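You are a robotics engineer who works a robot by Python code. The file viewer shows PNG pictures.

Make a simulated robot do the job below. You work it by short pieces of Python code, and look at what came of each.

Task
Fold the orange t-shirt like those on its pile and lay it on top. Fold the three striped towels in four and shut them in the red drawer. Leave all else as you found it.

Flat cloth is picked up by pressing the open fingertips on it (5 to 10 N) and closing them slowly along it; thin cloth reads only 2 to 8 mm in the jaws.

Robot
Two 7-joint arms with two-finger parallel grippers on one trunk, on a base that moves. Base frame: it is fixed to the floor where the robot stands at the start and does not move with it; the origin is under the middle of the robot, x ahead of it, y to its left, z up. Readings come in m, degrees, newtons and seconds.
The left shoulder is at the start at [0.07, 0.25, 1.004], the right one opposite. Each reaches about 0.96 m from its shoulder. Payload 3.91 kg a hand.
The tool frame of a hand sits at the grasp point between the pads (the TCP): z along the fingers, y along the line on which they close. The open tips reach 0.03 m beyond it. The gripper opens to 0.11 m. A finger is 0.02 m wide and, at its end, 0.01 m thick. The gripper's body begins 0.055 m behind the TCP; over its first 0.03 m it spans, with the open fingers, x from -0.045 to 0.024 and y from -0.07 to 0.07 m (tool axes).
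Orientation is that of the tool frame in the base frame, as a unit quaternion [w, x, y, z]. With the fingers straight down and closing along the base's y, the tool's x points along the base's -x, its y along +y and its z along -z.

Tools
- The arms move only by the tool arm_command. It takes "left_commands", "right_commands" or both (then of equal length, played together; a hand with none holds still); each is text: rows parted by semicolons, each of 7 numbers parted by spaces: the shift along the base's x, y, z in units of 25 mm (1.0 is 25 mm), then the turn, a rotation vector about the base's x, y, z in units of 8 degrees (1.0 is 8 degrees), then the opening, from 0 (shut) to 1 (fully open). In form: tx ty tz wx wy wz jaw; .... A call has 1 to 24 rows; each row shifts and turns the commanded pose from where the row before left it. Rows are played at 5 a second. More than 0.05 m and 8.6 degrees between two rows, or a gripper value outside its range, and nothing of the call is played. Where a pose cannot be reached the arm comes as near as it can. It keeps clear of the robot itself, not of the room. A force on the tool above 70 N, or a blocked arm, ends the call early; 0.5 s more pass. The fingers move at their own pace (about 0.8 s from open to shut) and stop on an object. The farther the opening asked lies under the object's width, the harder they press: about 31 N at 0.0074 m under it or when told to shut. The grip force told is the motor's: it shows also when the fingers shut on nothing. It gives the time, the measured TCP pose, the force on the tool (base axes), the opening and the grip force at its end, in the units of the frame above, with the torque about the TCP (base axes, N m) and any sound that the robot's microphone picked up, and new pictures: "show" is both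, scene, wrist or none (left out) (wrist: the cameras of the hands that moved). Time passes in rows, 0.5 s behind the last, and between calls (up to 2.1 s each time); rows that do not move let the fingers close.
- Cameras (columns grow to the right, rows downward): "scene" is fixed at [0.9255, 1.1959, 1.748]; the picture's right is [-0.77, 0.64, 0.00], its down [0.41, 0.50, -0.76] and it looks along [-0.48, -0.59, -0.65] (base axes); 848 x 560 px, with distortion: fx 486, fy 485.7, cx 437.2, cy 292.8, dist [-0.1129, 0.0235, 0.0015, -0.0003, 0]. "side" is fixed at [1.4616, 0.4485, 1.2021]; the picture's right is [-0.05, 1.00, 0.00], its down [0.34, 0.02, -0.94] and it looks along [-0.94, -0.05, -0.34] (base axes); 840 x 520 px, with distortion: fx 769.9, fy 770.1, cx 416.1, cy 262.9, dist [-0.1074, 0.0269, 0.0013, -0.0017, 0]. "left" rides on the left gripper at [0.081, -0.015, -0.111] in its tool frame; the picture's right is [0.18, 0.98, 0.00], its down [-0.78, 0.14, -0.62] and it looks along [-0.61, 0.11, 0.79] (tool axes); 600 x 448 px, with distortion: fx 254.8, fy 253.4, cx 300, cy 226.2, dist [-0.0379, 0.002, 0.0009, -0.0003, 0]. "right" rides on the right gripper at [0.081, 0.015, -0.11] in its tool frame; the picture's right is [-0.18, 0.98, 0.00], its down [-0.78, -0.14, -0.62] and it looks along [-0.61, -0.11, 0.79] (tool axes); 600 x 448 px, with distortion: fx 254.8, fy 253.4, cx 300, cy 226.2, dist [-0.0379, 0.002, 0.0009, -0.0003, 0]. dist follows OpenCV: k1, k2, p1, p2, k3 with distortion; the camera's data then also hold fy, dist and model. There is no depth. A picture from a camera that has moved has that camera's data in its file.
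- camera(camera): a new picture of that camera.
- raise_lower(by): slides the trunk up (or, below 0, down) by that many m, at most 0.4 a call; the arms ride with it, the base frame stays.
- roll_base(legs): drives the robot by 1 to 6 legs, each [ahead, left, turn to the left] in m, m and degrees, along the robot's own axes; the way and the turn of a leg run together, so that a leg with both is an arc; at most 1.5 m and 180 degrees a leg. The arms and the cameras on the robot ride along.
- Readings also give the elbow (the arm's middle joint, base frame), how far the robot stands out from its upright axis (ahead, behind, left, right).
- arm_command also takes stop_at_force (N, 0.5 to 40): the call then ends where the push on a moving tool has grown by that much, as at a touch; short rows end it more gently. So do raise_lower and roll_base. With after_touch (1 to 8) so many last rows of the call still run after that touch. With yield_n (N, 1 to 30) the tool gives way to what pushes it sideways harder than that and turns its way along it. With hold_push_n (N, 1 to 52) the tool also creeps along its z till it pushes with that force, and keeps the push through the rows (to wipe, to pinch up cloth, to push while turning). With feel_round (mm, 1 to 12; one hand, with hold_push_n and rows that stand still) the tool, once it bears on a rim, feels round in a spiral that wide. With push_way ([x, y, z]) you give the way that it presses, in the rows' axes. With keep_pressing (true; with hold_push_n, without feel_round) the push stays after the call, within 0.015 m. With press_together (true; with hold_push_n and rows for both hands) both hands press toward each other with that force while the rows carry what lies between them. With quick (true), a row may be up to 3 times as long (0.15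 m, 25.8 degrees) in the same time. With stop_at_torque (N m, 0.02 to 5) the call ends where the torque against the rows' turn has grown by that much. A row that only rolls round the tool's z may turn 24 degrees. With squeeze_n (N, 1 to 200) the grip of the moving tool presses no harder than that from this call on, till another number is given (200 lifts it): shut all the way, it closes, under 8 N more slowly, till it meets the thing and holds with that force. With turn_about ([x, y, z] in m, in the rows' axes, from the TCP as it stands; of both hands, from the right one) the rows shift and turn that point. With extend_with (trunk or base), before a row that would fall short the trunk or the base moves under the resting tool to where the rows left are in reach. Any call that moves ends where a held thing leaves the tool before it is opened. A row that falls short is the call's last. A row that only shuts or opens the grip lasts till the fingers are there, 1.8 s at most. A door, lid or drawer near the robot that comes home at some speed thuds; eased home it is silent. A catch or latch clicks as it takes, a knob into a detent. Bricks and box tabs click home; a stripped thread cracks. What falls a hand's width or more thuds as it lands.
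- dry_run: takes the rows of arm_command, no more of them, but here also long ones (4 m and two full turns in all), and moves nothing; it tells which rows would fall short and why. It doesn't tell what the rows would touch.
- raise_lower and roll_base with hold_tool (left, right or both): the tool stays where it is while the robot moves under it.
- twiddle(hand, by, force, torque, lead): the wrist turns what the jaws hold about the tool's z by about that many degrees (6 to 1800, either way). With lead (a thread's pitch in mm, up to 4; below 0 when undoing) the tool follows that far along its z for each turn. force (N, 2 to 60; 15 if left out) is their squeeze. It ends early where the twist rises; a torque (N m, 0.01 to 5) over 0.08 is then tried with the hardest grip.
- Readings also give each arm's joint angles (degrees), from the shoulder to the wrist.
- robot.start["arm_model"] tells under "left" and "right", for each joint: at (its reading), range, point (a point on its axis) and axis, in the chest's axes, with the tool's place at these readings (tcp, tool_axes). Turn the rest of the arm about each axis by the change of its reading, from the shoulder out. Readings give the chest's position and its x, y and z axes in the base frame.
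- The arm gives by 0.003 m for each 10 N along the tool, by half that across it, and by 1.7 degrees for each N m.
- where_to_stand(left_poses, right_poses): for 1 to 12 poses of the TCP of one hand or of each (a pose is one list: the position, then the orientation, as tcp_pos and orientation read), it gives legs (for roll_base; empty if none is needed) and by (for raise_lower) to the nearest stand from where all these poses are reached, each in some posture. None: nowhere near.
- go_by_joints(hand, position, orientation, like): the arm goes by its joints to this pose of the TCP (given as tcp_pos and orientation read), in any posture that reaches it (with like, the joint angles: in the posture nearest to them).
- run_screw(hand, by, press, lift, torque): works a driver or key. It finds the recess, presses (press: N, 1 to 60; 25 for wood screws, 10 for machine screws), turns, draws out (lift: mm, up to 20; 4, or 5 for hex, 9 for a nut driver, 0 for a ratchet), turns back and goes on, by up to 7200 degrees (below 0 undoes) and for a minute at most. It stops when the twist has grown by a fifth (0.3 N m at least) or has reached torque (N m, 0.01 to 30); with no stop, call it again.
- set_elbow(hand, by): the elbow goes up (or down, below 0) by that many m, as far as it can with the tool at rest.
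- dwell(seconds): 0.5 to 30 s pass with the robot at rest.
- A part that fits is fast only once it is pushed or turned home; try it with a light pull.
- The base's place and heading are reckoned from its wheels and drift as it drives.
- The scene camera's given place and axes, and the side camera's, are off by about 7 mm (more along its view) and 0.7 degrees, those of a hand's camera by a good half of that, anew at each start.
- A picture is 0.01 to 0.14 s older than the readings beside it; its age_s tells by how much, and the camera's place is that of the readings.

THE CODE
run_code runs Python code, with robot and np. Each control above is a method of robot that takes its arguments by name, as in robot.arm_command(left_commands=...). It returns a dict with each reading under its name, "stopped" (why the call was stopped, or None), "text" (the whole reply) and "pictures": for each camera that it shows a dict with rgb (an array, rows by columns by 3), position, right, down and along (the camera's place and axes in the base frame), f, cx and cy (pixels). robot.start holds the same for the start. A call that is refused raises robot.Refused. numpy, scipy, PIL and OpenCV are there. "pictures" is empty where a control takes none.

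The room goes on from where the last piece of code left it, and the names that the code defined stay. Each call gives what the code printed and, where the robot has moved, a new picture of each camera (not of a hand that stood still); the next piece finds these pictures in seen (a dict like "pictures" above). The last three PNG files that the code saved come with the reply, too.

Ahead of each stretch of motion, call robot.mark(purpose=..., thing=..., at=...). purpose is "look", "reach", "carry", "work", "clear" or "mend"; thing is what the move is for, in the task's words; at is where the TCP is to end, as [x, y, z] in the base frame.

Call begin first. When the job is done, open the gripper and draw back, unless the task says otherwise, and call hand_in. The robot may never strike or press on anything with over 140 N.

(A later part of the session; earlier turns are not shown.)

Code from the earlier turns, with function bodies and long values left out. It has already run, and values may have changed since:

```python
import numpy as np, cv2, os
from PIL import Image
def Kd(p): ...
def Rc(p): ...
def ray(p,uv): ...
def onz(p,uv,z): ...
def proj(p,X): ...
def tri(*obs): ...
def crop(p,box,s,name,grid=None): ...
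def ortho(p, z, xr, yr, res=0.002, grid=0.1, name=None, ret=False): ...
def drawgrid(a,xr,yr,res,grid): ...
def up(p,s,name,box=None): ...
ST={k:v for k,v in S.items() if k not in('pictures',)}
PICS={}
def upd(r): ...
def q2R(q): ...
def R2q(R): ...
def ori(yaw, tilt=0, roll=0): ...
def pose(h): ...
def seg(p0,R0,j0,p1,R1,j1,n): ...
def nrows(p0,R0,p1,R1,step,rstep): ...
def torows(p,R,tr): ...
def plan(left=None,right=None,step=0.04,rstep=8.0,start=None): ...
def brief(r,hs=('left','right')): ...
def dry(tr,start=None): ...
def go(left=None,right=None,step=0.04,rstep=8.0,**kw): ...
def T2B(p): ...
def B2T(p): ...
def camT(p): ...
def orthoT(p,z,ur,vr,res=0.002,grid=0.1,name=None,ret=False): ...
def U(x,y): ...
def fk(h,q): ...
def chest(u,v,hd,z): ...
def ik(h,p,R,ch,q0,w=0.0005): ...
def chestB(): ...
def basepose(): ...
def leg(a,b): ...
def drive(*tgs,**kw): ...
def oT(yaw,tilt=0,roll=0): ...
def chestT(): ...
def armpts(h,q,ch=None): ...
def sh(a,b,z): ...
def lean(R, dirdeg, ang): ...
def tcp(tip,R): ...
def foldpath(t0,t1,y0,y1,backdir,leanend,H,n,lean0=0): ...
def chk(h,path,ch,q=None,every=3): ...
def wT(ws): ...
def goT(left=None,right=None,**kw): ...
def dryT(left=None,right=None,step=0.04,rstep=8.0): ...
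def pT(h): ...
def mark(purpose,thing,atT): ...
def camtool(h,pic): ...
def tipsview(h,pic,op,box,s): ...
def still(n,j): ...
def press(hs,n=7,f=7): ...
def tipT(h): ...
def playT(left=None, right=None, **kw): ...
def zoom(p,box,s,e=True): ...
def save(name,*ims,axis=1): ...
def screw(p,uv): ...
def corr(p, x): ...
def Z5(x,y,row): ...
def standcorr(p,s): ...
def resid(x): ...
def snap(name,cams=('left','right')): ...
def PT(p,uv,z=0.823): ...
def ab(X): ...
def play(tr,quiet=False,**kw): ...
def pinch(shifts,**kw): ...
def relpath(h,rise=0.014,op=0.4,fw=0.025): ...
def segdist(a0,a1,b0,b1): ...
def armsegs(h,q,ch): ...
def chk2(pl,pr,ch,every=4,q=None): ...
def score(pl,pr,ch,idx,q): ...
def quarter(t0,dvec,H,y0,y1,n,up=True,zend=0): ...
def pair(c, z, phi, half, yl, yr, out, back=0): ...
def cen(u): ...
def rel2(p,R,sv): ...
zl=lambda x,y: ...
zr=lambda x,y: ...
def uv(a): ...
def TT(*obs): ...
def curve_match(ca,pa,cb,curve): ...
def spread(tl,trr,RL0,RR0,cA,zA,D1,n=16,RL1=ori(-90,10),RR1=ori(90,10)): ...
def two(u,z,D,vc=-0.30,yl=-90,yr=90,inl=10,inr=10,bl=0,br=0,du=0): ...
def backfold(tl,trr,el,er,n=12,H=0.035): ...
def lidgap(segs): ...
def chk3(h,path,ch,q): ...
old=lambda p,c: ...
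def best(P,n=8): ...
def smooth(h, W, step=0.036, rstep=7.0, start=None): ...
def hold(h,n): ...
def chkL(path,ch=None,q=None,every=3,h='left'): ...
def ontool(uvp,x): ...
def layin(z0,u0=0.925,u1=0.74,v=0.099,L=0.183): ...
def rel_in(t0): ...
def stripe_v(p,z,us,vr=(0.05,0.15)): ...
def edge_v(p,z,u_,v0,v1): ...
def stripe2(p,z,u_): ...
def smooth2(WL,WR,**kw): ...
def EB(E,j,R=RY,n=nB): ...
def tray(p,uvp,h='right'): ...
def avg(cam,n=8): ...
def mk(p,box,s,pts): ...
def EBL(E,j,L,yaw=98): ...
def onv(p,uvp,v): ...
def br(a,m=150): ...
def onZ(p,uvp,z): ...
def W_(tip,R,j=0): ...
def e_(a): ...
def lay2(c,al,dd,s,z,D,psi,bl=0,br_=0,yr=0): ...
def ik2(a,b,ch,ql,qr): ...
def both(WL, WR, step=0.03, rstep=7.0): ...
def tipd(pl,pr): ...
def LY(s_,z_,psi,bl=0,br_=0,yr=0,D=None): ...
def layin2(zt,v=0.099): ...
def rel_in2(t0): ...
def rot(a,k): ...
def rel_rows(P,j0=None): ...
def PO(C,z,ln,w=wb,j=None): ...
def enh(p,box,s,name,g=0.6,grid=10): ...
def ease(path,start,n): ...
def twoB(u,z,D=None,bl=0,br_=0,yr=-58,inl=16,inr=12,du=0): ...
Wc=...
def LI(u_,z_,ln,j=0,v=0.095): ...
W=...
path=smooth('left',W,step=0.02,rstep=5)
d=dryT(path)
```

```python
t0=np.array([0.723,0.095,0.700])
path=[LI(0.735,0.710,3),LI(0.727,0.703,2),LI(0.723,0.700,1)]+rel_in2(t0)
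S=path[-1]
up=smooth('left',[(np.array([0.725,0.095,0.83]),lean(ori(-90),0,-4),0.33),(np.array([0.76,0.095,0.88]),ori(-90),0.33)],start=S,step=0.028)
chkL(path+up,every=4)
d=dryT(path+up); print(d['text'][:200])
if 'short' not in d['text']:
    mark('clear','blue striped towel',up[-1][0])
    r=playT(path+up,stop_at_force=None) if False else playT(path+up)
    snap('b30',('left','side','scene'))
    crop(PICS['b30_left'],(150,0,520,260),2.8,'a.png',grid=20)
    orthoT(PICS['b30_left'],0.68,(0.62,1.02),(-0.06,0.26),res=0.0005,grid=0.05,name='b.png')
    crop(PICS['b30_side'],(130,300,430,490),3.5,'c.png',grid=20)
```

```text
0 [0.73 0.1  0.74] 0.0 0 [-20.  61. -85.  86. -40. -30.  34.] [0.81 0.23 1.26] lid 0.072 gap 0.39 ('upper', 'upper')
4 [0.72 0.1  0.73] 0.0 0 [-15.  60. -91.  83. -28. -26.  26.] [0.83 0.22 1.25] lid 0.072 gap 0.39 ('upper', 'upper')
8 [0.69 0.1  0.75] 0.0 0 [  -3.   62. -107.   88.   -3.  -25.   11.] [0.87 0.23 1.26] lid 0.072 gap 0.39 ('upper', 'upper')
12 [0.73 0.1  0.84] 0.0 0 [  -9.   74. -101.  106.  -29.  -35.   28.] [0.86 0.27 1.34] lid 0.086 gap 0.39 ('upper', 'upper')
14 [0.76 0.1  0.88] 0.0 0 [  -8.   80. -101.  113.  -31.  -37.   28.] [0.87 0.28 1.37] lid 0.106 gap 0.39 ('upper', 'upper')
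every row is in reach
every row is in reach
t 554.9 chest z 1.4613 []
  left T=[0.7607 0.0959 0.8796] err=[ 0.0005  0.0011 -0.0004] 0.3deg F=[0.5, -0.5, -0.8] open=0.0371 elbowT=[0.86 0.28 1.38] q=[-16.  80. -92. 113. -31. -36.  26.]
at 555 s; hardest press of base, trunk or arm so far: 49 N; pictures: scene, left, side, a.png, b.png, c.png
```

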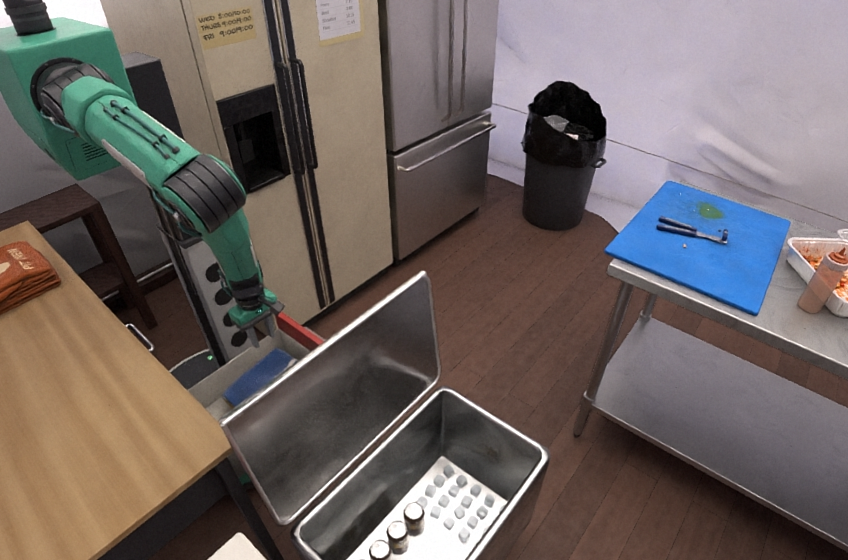

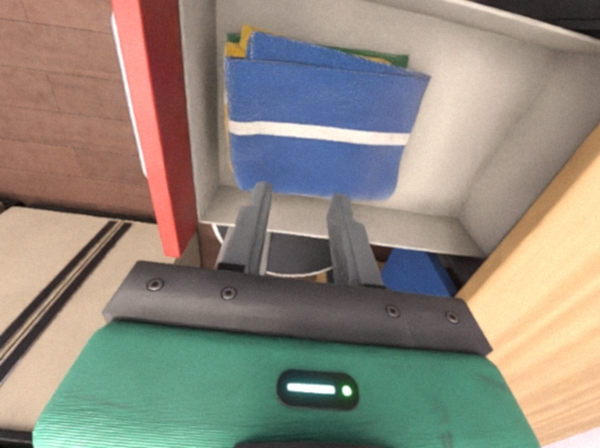

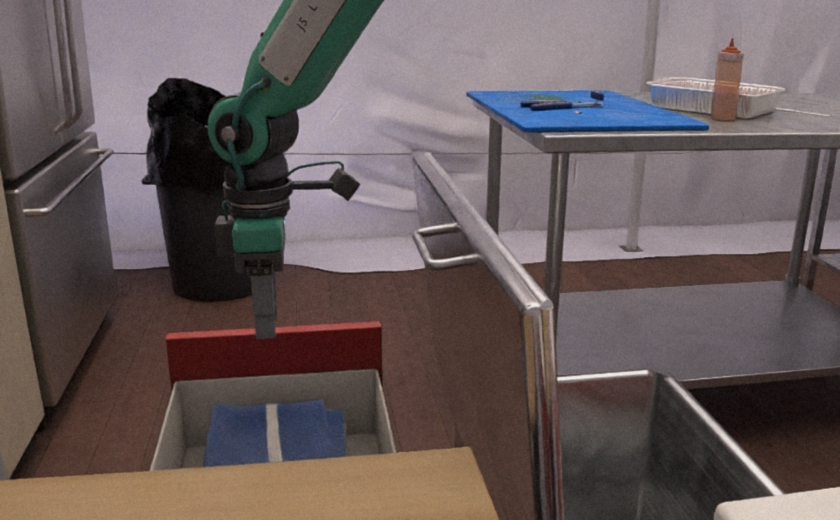

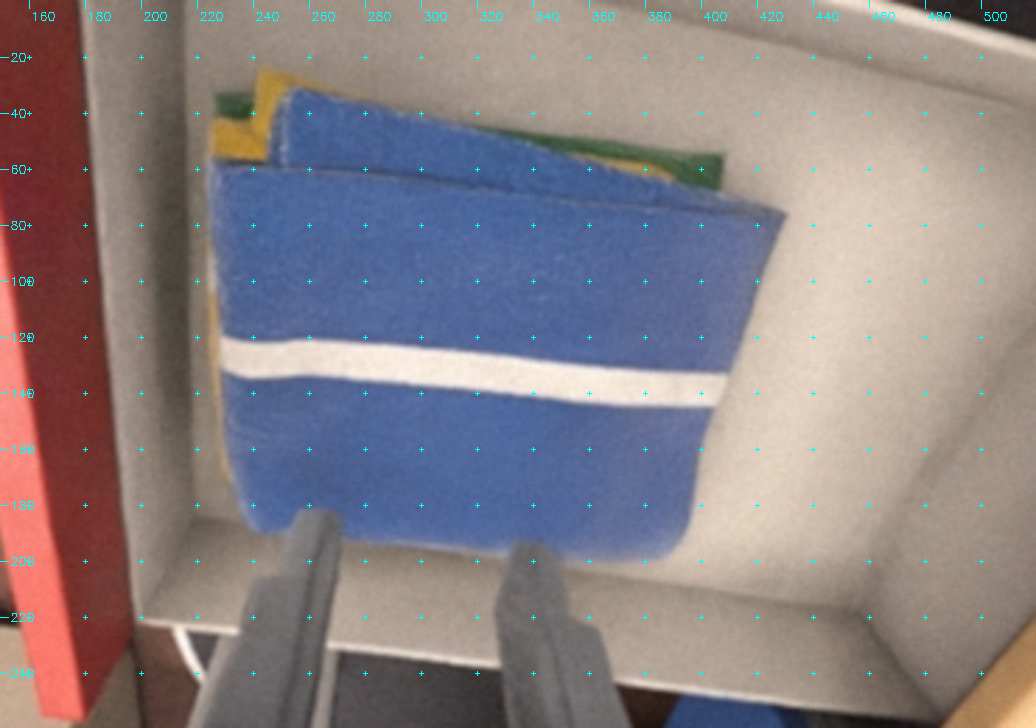

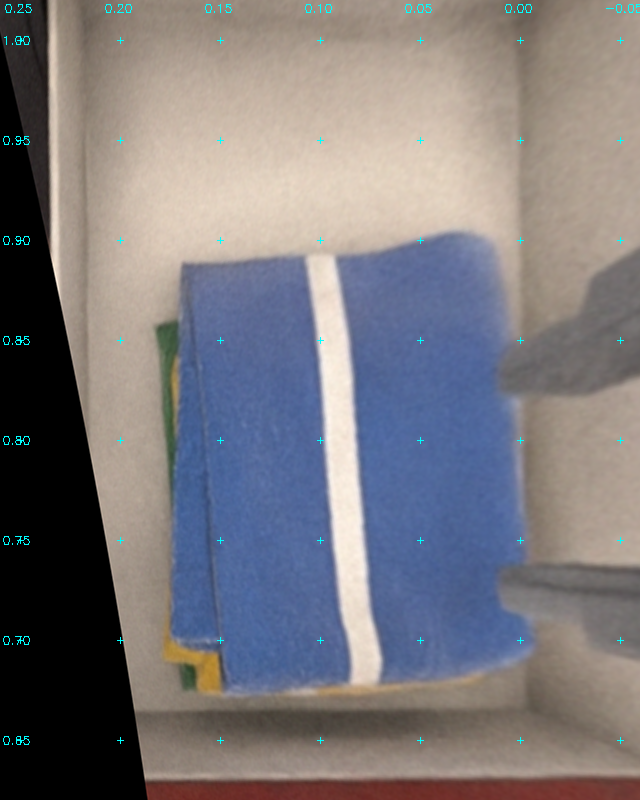

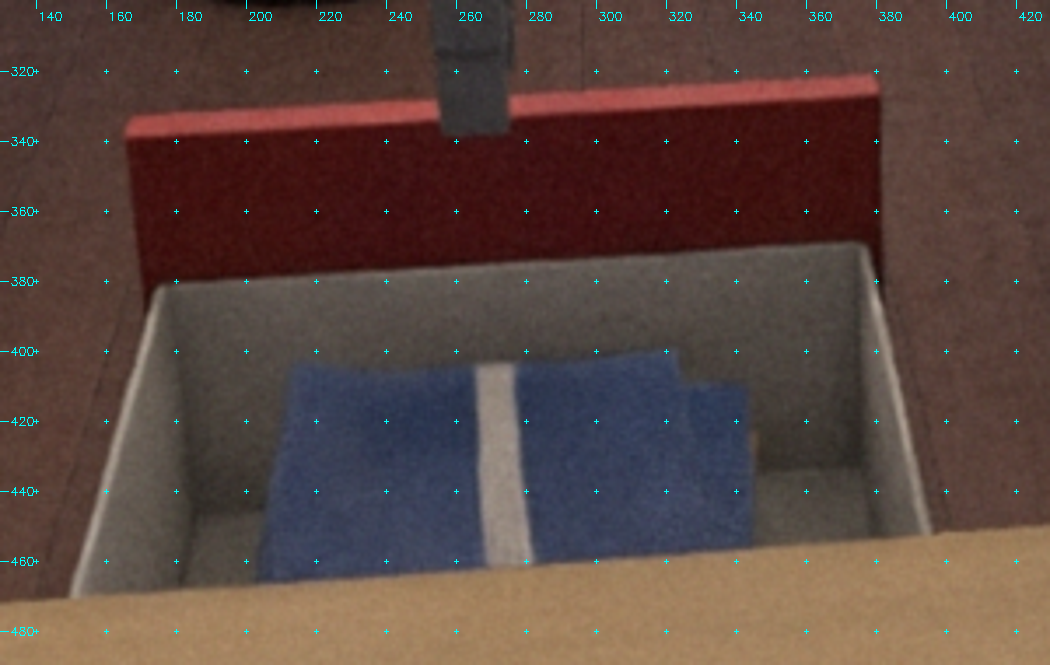

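```python
pl_=PICS['b30_left']; psd=PICS['b30_side']
print('stripe front',TT((pl_,(231,127)),(psd,(271,404))))
print('front corner +v',TT((pl_,(226,59)),(psd,(322,400))))
print('panel top corner -v',TT((pl_,(180,256)),(psd,(166,338))))
print('handle px',proj(pl_,T2B(np.array([0.5757,0.0982,0.7297]))))
for zc in (1.46,1.40,1.34):
  for ln in (40,50,60):
    ch=chest(0.807,-0.365,-0.2,zc); q=np.array(ST['left_joint angles']); Rh=lean(ori(-90),0,ln); zt=Rh.apply([0,0,1]); H=np.array([0.5757,0.0982,0.7297])
    out=[]
    for p_,R_ in [(np.array([0.65,0.098,0.89]),lean(ori(-90),0,ln/3)),(np.array([0.55,0.098,0.84]),lean(ori(-90),0,ln*0.8)),(H-0.05*zt,Rh),(H,Rh),(H+[0.17,0,0],Rh),(H+[0.347,0.005,0],Rh)]:
        q,e,er,el=ik('left',p_,R_,ch,q,0.002); out.append((round(e,3),round(er),q.round(0),round(lidgap(armsegs('left',q,ch)),3),el.round(2)))
    print(zc,ln); [print('   ',o) for o in (out[2],out[3],out[5])]
crop(pl_,(60,0,260,280),3.5,'a.png',grid=20)
```

```text
stripe front (array([0.6902, 0.0913, 0.721 ]), [0.0003, 0.0003])
front corner +v (array([0.6843, 0.152 , 0.7188]), [0.0013, 0.0013])
panel top corner -v (array([ 0.6534, -0.0297,  0.7979]), [0.0019, 0.0019])
handle px [109.3565 103.0454]
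1.46 40
    (np.float64(0.0), 0, array([-37.,  34., -99.,  37., -82., -82.,  88.]), np.float64(0.117), array([0.67, 0.09, 1.19]))
    (np.float64(0.0), 0, array([-34.,  31., -99.,  30., -82., -78.,  91.]), np.float64(0.117), array([0.68, 0.07, 1.17]))
    (np.float64(0.0), 0, array([ -7.,  57., -92.,  77., -72., -51.,  64.]), np.float64(0.096), array([0.85, 0.21, 1.23]))
1.46 50
    (np.float64(0.007), 2, array([-40.,  18., -97.,   6., -82., -89., 102.]), np.float64(0.122), array([ 0.63, -0.  ,  1.17]))
    (np.float64(0.007), 2, array([-36.,  18., -97.,   6., -83., -85., 103.]), np.float64(0.119), array([ 0.65, -0.01,  1.15]))
    (np.float64(0.064), 17, array([ -11.,   21., -105.,    4.,  -85.,  -80.,  110.]), np.float64(0.077), array([0.8 , 0.02, 1.09]))
1.46 60
    (np.float64(0.028), 8, array([-40.,  18., -94.,   6., -84., -93., 102.]), np.float64(0.13), array([ 0.63, -0.01,  1.16]))
    (np.float64(0.024), 7, array([-36.,  18., -92.,   6., -86., -90., 102.]), np.float64(0.127), array([ 0.65, -0.01,  1.15]))
    (np.float64(0.0), 0, array([-11.,  48., -89.,  61., -86., -71.,  76.]), np.float64(0.096), array([0.82, 0.17, 1.18]))
1.4 40
    (np.float64(0.0), 0, array([-39.,  44., -99.,  55., -82., -87.,  79.]), np.float64(0.117), array([0.69, 0.15, 1.17]))
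    (np.float64(0.0), 0, array([-35.,  42., -99.,  53., -82., -82.,  80.]), np.float64(0.117), array([0.7 , 0.14, 1.15]))
    (np.float64(0.0), 0, array([ -9.,  65., -90.,  90., -69., -53.,  58.]), np.float64(0.096), array([0.85, 0.24, 1.22]))
1.4 50
    (np.float64(0.0), 0, array([-41.,  35., -98.,  38., -84., -96.,  87.]), np.float64(0.12), array([0.66, 0.1 , 1.14]))
    (np.float64(0.0), 0, array([-37.,  35., -98.,  39., -83., -92.,  87.]), np.float64(0.115), array([0.67, 0.1 , 1.13]))
    (np.float64(0.0), 0, array([-10.,  61., -91.,  84., -77., -63.,  64.]), np.float64(0.093), array([0.84, 0.23, 1.19]))
1.4 60
    (np.float64(0.005), 1, array([ -43.,   19.,  -95.,    6.,  -82., -102.,  103.]), np.float64(0.119), array([ 0.62, -0.  ,  1.12]))
    (np.float64(0.0), 0, array([-39.,  19., -96.,   6., -82., -99., 103.]), np.float64(0.115), array([ 0.64, -0.  ,  1.1 ]))
    (np.float64(0.076), 21, array([ -12.,   22., -103.,    4.,  -83.,  -95.,  109.]), np.float64(0.072), array([0.8 , 0.02, 1.03]))
1.34 40
    (np.float64(0.0), 0, array([ -41.,   51., -102.,   68.,  -83.,  -92.,   73.]), np.float64(0.117), array([0.7 , 0.18, 1.14]))
    (np.float64(0.0), 0, array([ -37.,   50., -100.,   67.,  -82.,  -87.,   74.]), np.float64(0.113), array([0.71, 0.18, 1.13]))
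    (np.float64(0.0), 0, array([-11.,  73., -89., 101., -68., -55.,  54.]), np.float64(0.096), array([0.85, 0.26, 1.21]))
1.34 50
    (np.float64(0.0), 0, array([ -42.,   44., -100.,   56.,  -85., -100.,   79.]), np.float64(0.12), array([0.67, 0.15, 1.12]))
    (np.float64(0.0), 0, array([-38.,  45., -99.,  57., -84., -96.,  78.]), np.float64(0.115), array([0.69, 0.15, 1.11]))
    (np.float64(0.0), 0, array([-12.,  69., -90.,  96., -76., -65.,  60.]), np.float64(0.086), array([0.85, 0.25, 1.18]))
1.34 60
    (np.float64(0.0), 0, array([ -44.,   35.,  -98.,   39.,  -85., -108.,   86.]), np.float64(0.116), array([0.64, 0.1 , 1.1 ]))
    (np.float64(0.0), 0, array([ -39.,   38.,  -98.,   45.,  -85., -105.,   84.]), np.float64(0.115), array([0.67, 0.12, 1.09]))
    (np.float64(0.0), 0, array([-13.,  65., -91.,  90., -82., -75.,  64.]), np.float64(0.078), array([0.84, 0.24, 1.16]))
at 555 s; hardest press of base, trunk or arm so far: 49 N; pictures: a.png
```

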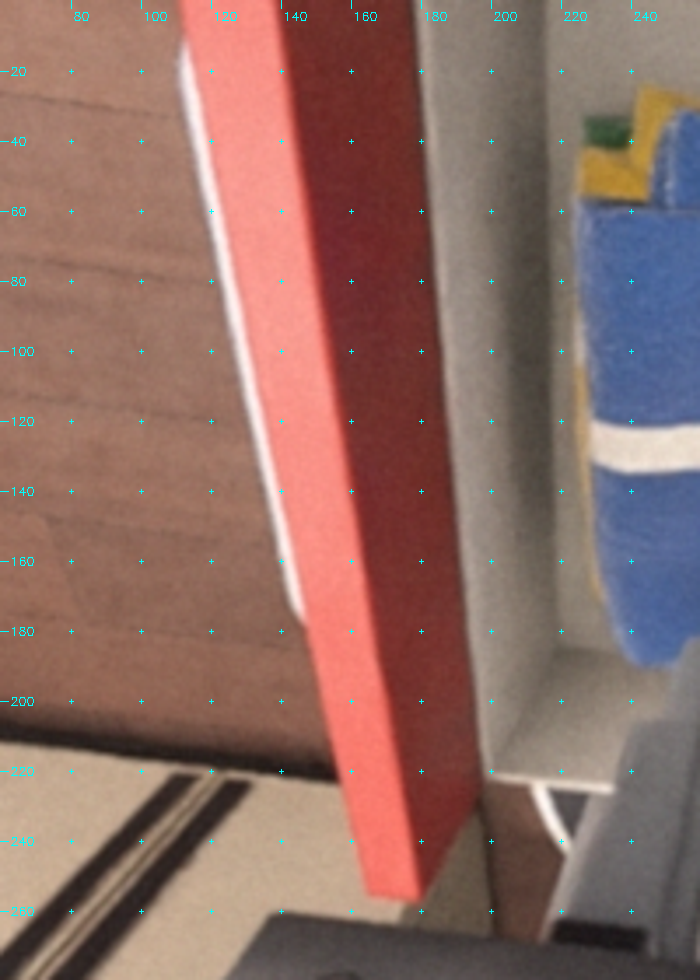

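```python
for q_ in [(113,10),(130,100),(164,255),(140,10),(155,100),(179,256)]: print(q_,onZ(pl_,q_,0.79))
print('bar',onZ(pl_,(126,100),0.724))
Rp=lean(ori(-90),0,45)
W=[W_([0.66,0.097,0.85],lean(ori(-90),0,15),0.2),W_([0.595,0.098,0.825],lean(ori(-90),0,36),0.05),W_([0.585,0.098,0.78],Rp,0),W_([0.603,0.098,0.762],Rp,0)]
pa=smooth('left',W,step=0.024,rstep=6)
us=[0.610,0.618,0.628,0.642,0.660,0.682,0.706,0.73,0.754,0.778,0.802,0.826,0.849,0.870,0.889,0.905,0.918,0.928,0.936,0.942]
pb=[W_([u_,0.098+0.005*(u_-0.616)/0.347,0.762],Rp,0) for u_ in us]
q=chkL(pa+pb+[W_([0.966,0.103,0.762],Rp,0)],every=4)
d=dryT(pa+pb[::3]+[W_([0.966,0.103,0.762],Rp,0)]); print(len(pa),d['text'][:200])
```

```text
(113, 10) [0.632  0.1748 0.79  ]
(130, 100) [0.6319 0.1222 0.79  ]
(164, 255) [ 0.6332 -0.0374  0.79  ]
(140, 10) [0.6487 0.1771 0.79  ]
(155, 100) [0.6502 0.125  0.79  ]
(179, 256) [ 0.6496 -0.0359  0.79  ]
bar [0.5891 0.1018 0.724 ]
0 [0.74 0.1  0.88] 0.0 0 [-20.  79. -92. 111. -41. -40.  34.] [0.85 0.28 1.37] lid 0.107 gap 0.39 ('upper', 'upper')
4 [0.65 0.1  0.88] 0.0 0 [-30.  70. -97.  98. -68. -59.  56.] [0.8  0.26 1.33] lid 0.101 gap 0.39 ('upper', 'upper')
8 [0.57 0.1  0.84] 0.0 0 [-38.  50. -98.  67. -83. -83.  74.] [0.71 0.18 1.25] lid 0.113 gap 0.39 ('upper', 'upper')
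12 [0.59 0.1  0.78] 0.0 0 [-36.  39. -96.  47. -84. -85.  83.] [0.69 0.12 1.2 ] lid 0.108 gap 0.39 ('upper', 'upper')
16 [0.64 0.1  0.78] 0.0 0 [-32.  45. -96.  57. -84. -82.  78.] [0.72 0.16 1.21] lid 0.076 gap 0.39 ('upper', 'upper')
20 [0.73 0.1  0.78] 0.0 0 [-25.  53. -94.  71. -82. -75.  71.] [0.77 0.2  1.23] lid 0.063 gap 0.39 ('upper', 'upper')
24 [0.83 0.1  0.78] 0.0 0 [-18.  59. -92.  80. -79. -67.  66.] [0.81 0.22 1.25] lid 0.066 gap 0.39 ('upper', 'upper')
28 [0.9  0.1  0.78] 0.0 0 [-13.  61. -90.  84. -76. -60.  63.] [0.84 0.23 1.26] lid 0.071 gap 0.39 ('upper', 'upper')
32 [0.94 0.1  0.78] 0.0 0 [ -9.  63. -88.  86. -73. -56.  61.] [0.85 0.23 1.26] lid 0.1 gap 0.39 ('upper', 'upper')
every row is in reach
12 every row is in reach
at 555 s; hardest press of base, trunk or arm so far: 49 N; pictures: scene, side
```

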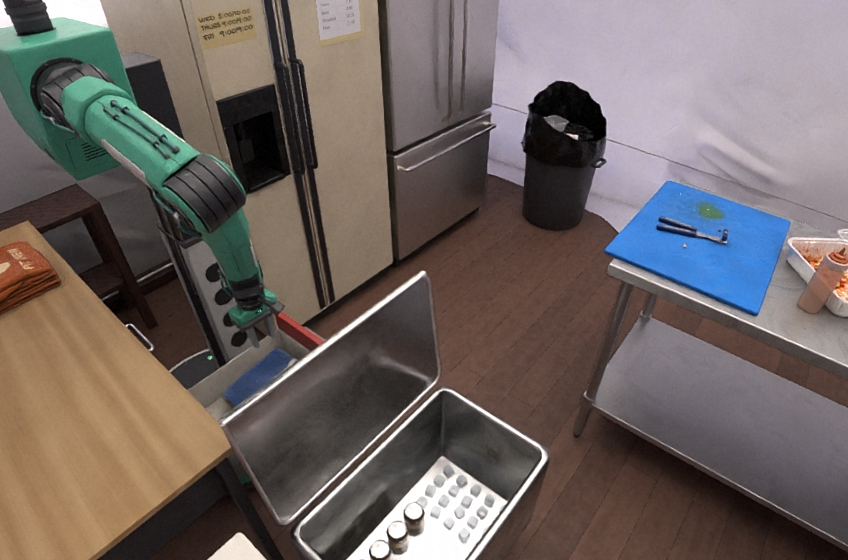

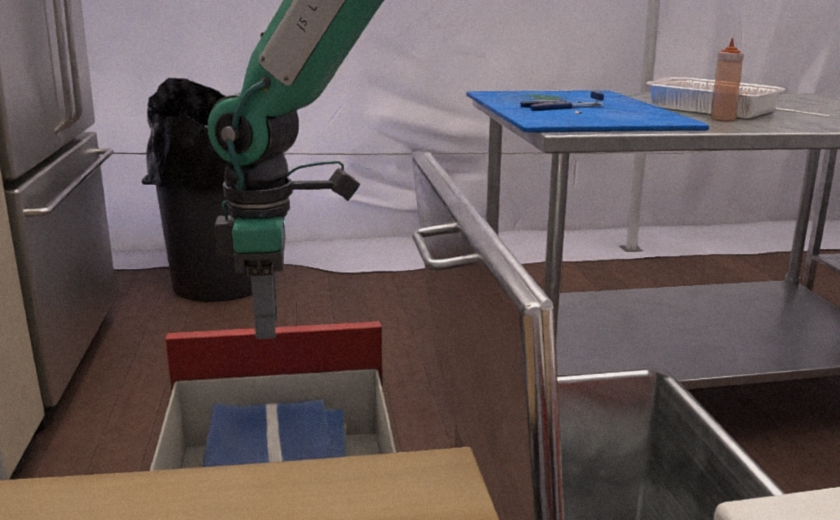

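```python
W[-1]=W_([0.610,0.098,0.762],Rp,0)
pa=smooth('left',W,step=0.024,rstep=6)
us=[0.618,0.626,0.636,0.650,0.668,0.689,0.712,0.736,0.760,0.784,0.808,0.832,0.854,0.874,0.892,0.907,0.920,0.930,0.938,0.944,0.948]
pb=[W_([u_,0.098+0.005*(u_-0.616)/0.347,0.762],Rp,0) for u_ in us]
mark('reach','red drawer',pa[-1][0])
r=playT(pa)
if r['stopped'] is None and np.linalg.norm(r['left_contact_force'])<5:
    mark('work','red drawer',W_([0.968,0.103,0.762],Rp,0)[0])
    r=playT(pb)
    print(r['stopped'],r['text'][-400:])
    snap('b31',('left','side','scene'))
    crop(PICS['b31_left'],(100,20,500,290),2.6,'a.png',grid=20)
```

```text
t 558.6 chest z 1.4611 []
  left T=[0.5886 0.0978 0.7828] err=[-0.0001 -0.0002 -0.0004] 0.3deg F=[-0.8, 1.8, -1.4] open=0.0 elbowT=[0.69 0.12 1.2 ] q=[-37.  39. -94.  46. -86. -85.  82.]
t 563.2 chest z 1.461 []
  left T=[0.9252 0.1022 0.782 ] err=[-0.0015 -0.0009 -0.0012] 0.5deg F=[-3.5, -0.4, -2.4] open=0.0 elbowT=[0.84 0.23 1.26] q=[-12.  62. -87.  86. -75. -57.  62.]
None -0.69, 1.503]
left joints allow a turn about the tool's z of: [240.0, -110.0]
trunk travel left (down, up): [-0.897, 0.043]
robot x, y, heading: [0.8623, -0.2023, 10.9]
stands out: [0.5, 0.29, 0.66, 0.64]
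chest position: [0.867, -0.1984, 1.461]
chest axes: [[0.9823, 0.1872, -0.0016], [-0.1872, 0.9823, -0.0004], [0.0015, 0.0007, 1.0]]
hardest press of base, trunk or arm so far: 49 N
stops so far: 2
at 563 s; hardest press of base, trunk or arm so far: 49 N; pictures: scene, left, side, a.png
```

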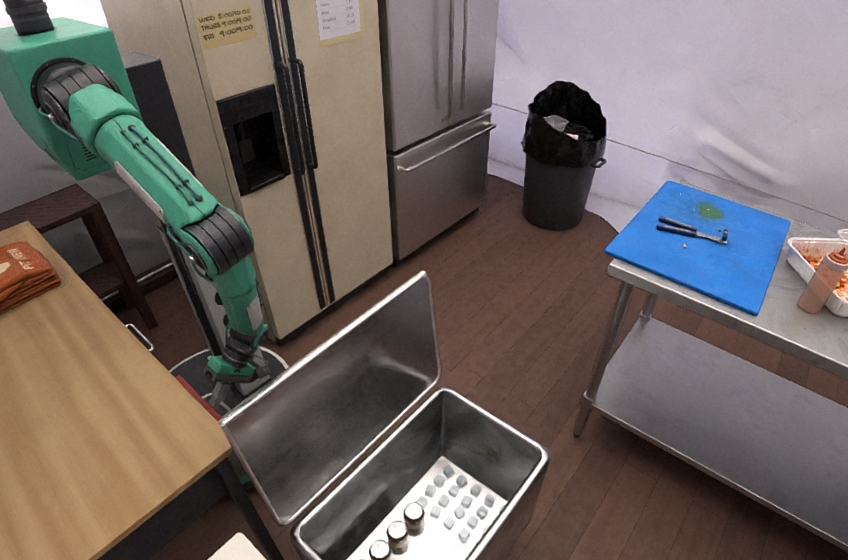

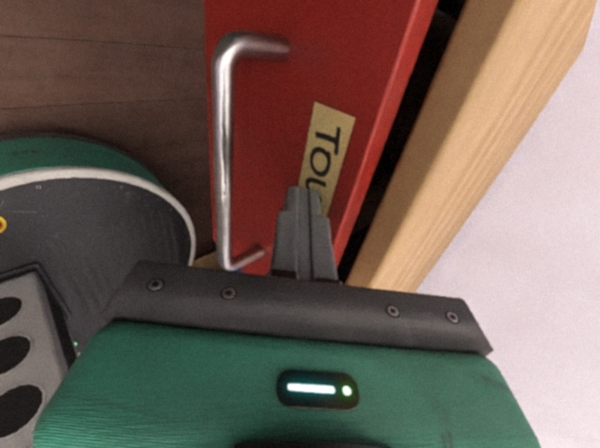

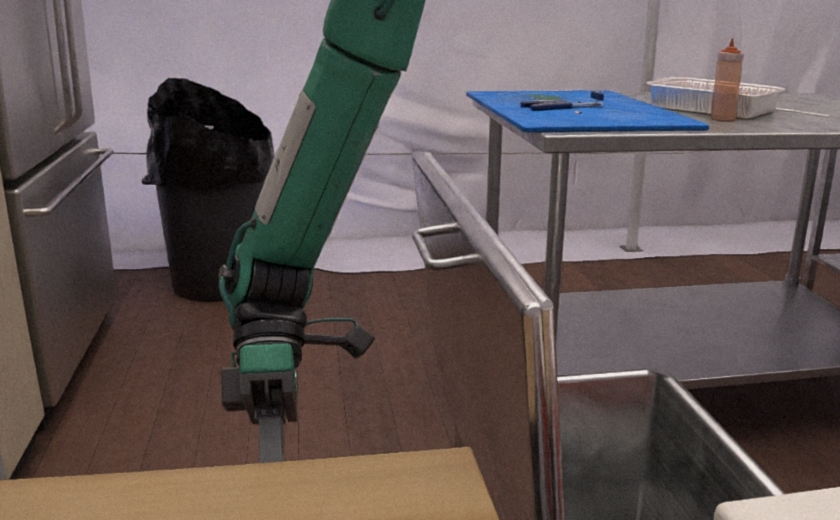

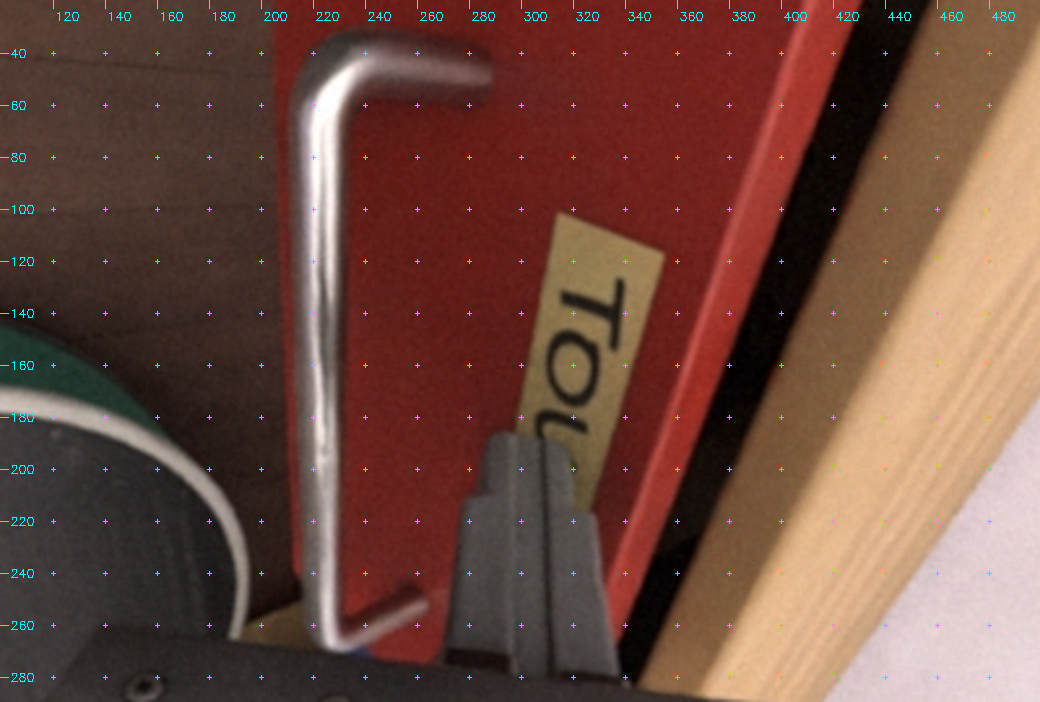

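```python
pc=[W_([u_,0.103,0.762],Rp,0) for u_ in np.arange(0.951,0.987,0.003)]
r=playT(pc,stop_at_force=8)
print(r['stopped'],tipT('left'),[l for l in r['text'].split('\n') if 'sound' in l.lower() or 'heard' in l.lower()])
snap('b32',('left','scene'))
crop(PICS['b32_left'],(150,0,550,290),2.6,'a.png',grid=20)
```

```text
STOP stopped in row 10 (left hand): the force on the tool changed by as much as was asked; the commanded pose now lies on the row's line, as far along as the tool got
t 565.8 chest z 1.461 ['heard: thud']
  left T=[0.9476 0.1034 0.7838] err=[-0.0179 -0.0031  0.0006] 0.4deg F=[-3.3, 0.9, -2.2] open=0.0 elbowT=[0.85 0.23 1.26] q=[-10.  63. -86.  87. -73. -55.  60.]
stopped in row 10 (left hand): the force on the tool changed by as much as was asked; the commanded pose now lies on the row's line, as far along as the tool got [0.9687 0.1035 0.7624] ['heard: thud']
at 566 s; hardest press of base, trunk or arm so far: 49 N; pictures: scene, left, side, a.png
```

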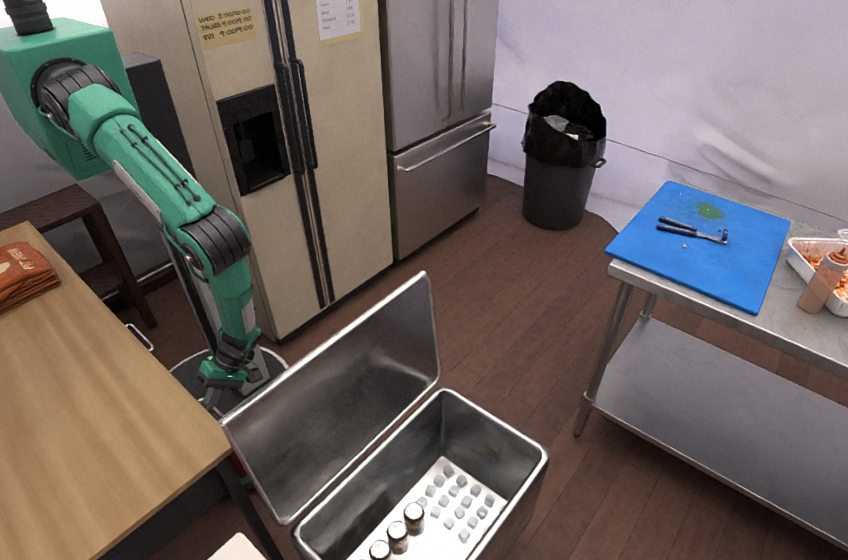

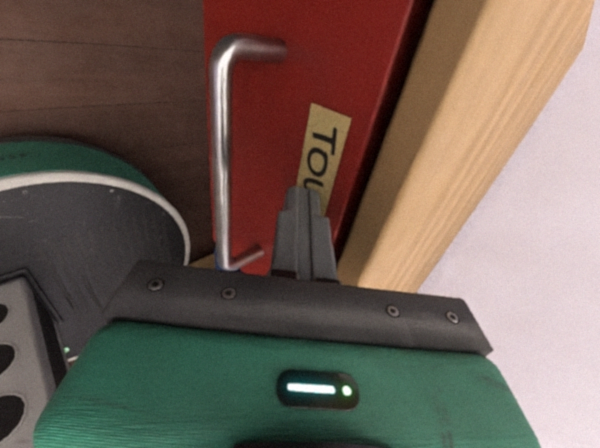

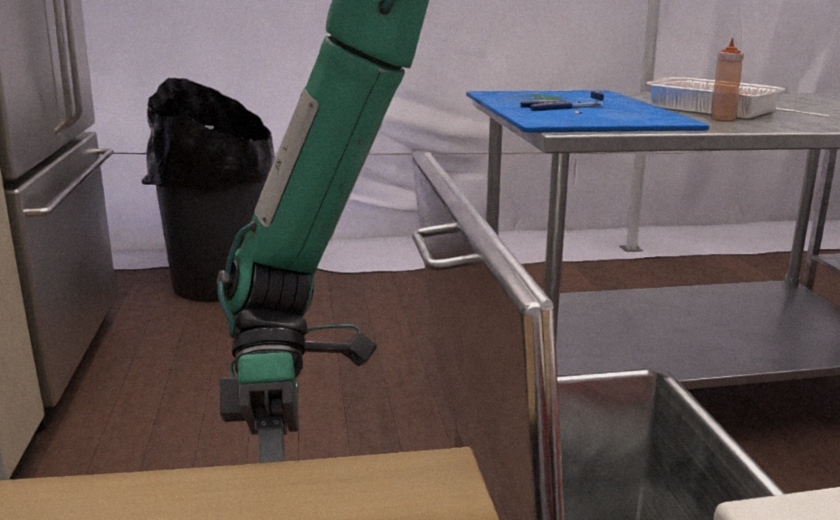

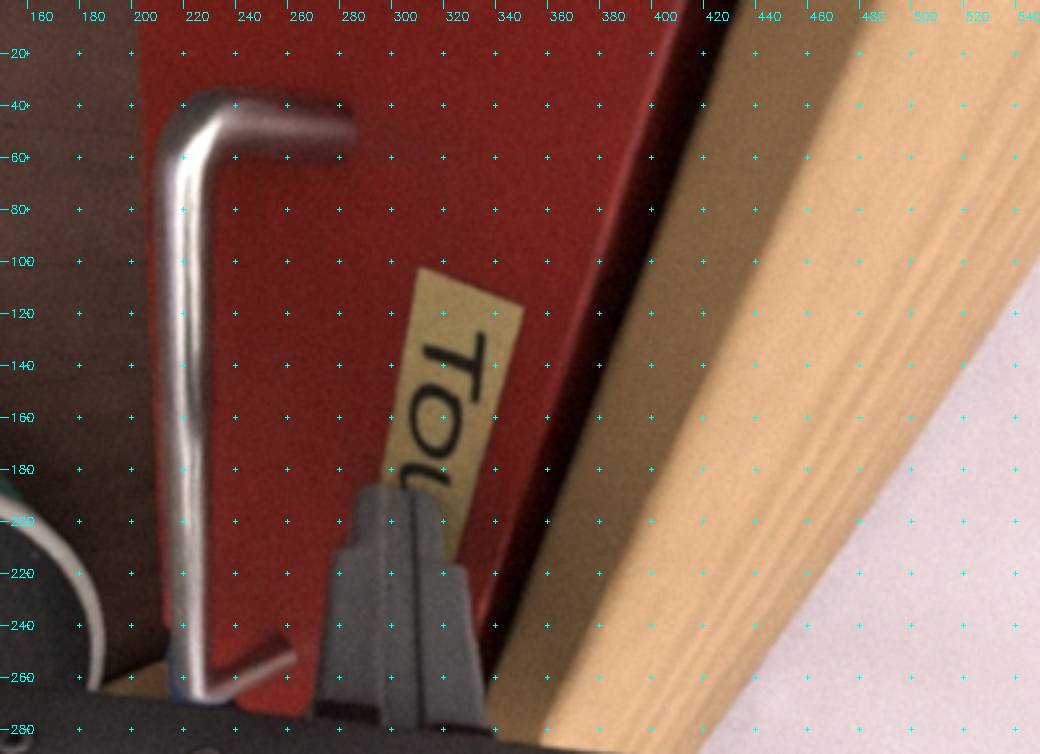

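```python
W=[W_([0.935,0.102,0.785],Rp,0.1),W_([0.875,0.095,0.85],lean(ori(-90),0,36),0.55),W_([0.84,0.085,0.935],lean(ori(-90),0,25),1.0)]
path=smooth('left',W,step=0.026,rstep=6)
chkL(path,every=3)
d=dryT(path); print(d['text'][:100])
if 'short' not in d['text']:
    mark('clear','red drawer',W[-1][0])
    r=playT(path)
    print(r['text'][:600])
    PICS['b33_left']=avg('left',4); PICS['b33_right']=avg('right',4); PICS['b33_scene']=avg('scene',4)
    crop(PICS['b33_left'],(100,0,520,300),2.5,'a.png',grid=20)
    crop(PICS['b33_right'],(0,0,360,260),2.8,'b.png')
    crop(PICS['b33_scene'],(0,200,280,460),4,'c.png')
```

```text
0 [0.93 0.1  0.8 ] 0.0 0 [-11.  64. -88.  89. -74. -57.  60.] [0.85 0.24 1.27] lid 0.089 gap 0.39 ('upper', 'upper')
3 [0.87 0.1  0.85] 0.0 0 [-15.  71. -90. 100. -71. -60.  56.] [0.84 0.26 1.32] lid 0.075 gap 0.39 ('upper', 'upper')
6 [0.84 0.09 0.91] 0.0 0 [-18.  80. -93. 113. -65. -59.  50.] [0.86 0.28 1.38] lid 0.12 gap 0.39 ('upper', 'upper')
8 [0.83 0.09 0.96] 0.0 0 [-19.  87. -94. 123. -62. -57.  46.] [0.87 0.29 1.42] lid 0.162 gap 0.39 ('upper', 'upper')
every row is in reach
every row is in reach
t 568.0 chest z 1.461 []
  left T=[0.8279 0.086  0.9618] err=[ 0.0004  0.0011 -0.0004] 0.7deg F=[-0.1, 1.0, -1.2] open=0.11 elbowT=[0.87 0.29 1.42] q=[-22.  86. -91. 122. -63. -58.  46.]
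clock: 568.0
left_tcp_pos: [0.7959, 0.2438, 0.9618]
left_orientation: [0.141, 0.621, 0.752, 0.172]
left_contact_force: [-0.1, 1.0, -1.2]
left_moment: [-0.1, -0.1, -0.06]
left_opening: 0.11
left_gripper_force: 0.0
left_joint angles: [-22.0, 86.4, -91.1, 122.3, -62.7, -57.9, 46.2]
left_elbow: [0.796, 0.447, 1.4201]
right_tcp_pos: [1.3635, -0.3523, 1.1609]
right_orientation: [0.04, -0.096, 0.995, 0.007]
right_contact_force: [0.1, -0.4, 0.1]
right_moment: [0.06, 0.0, 0.02]
right_opening: 0.0648
right_gripper_force: 0.0
right_joint angles: [101.8, 53.2, -123.7, 125.5, 76.5, -64.5, 73.8]
right_elbow
at 568 s; hardest press of base, trunk or arm so far: 49 N; pictures: scene, left, side, a.png, b.png, c.png
```

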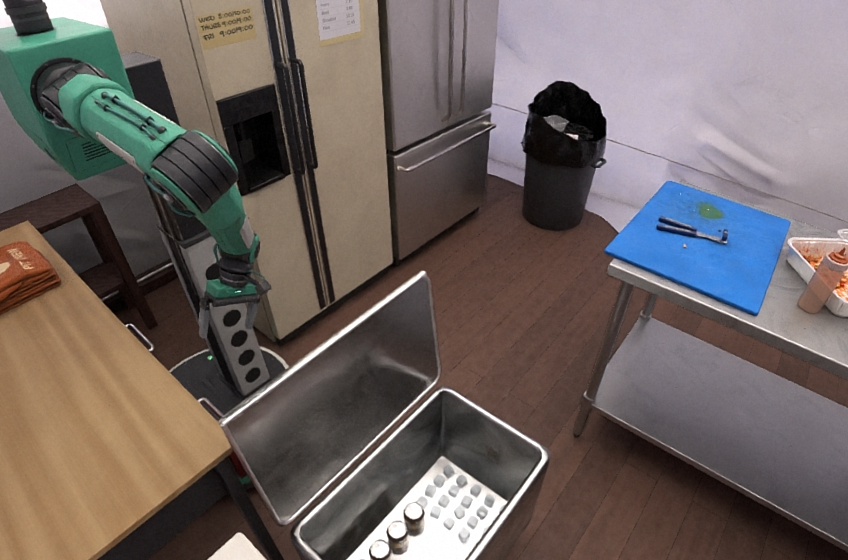

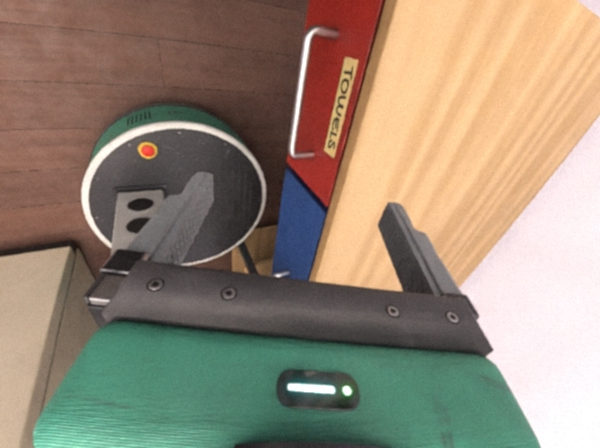

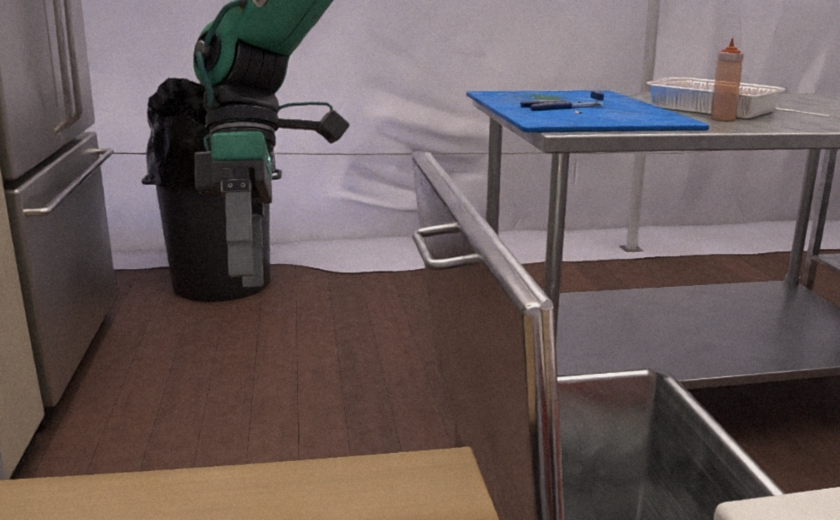

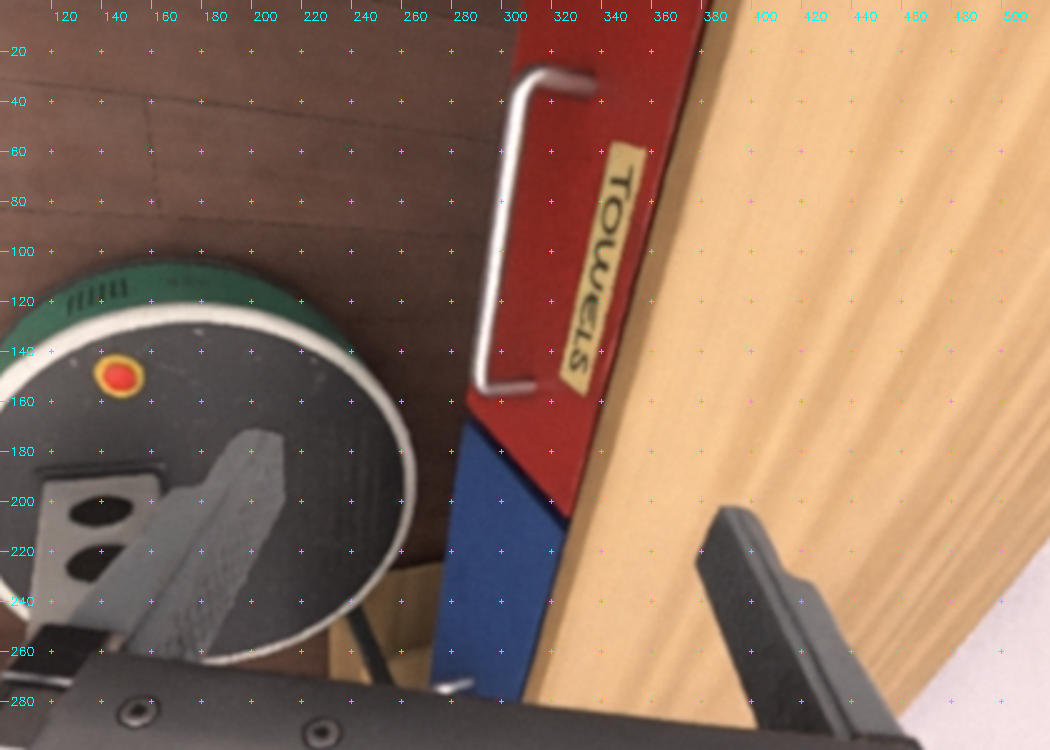

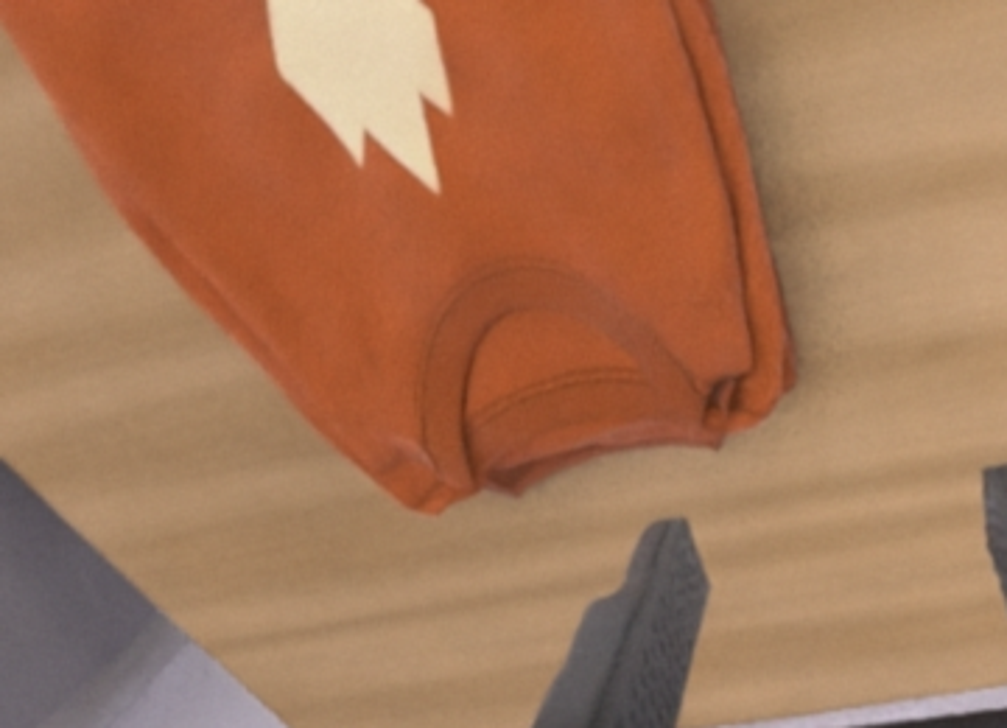

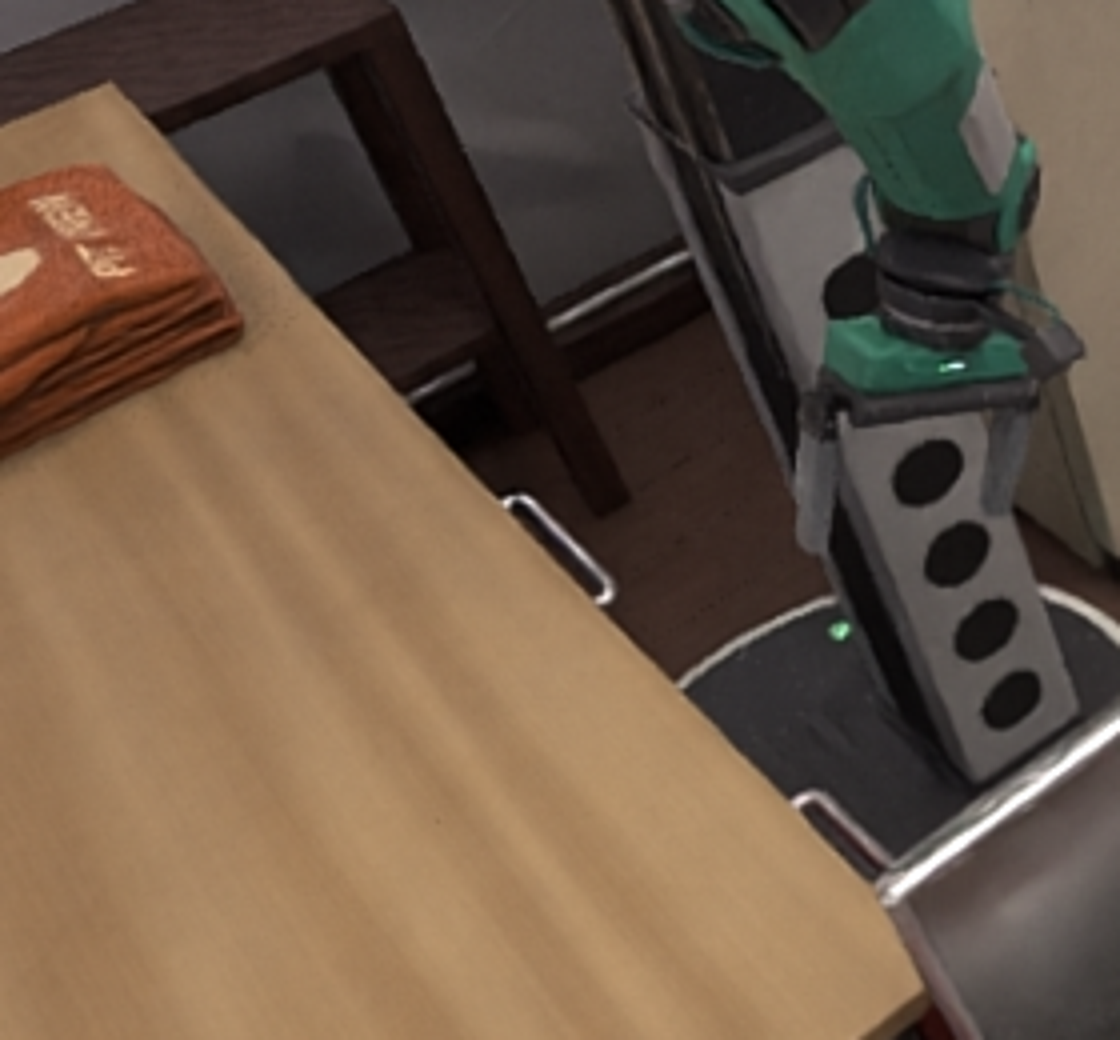

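```python
s0=robot.start['pictures']
a=np.vstack([s0['scene']['rgb'],PICS['b33_scene']['rgb']]); Image.fromarray(a).save('a.png')
b=np.vstack([s0['side']['rgb'],robot.camera(camera='side')['pictures']['side']['rgb']]); Image.fromarray(b).save('b.png')
```

```text
at 568 s; hardest press of base, trunk or arm so far: 49 N; pictures: a.png, b.png
```

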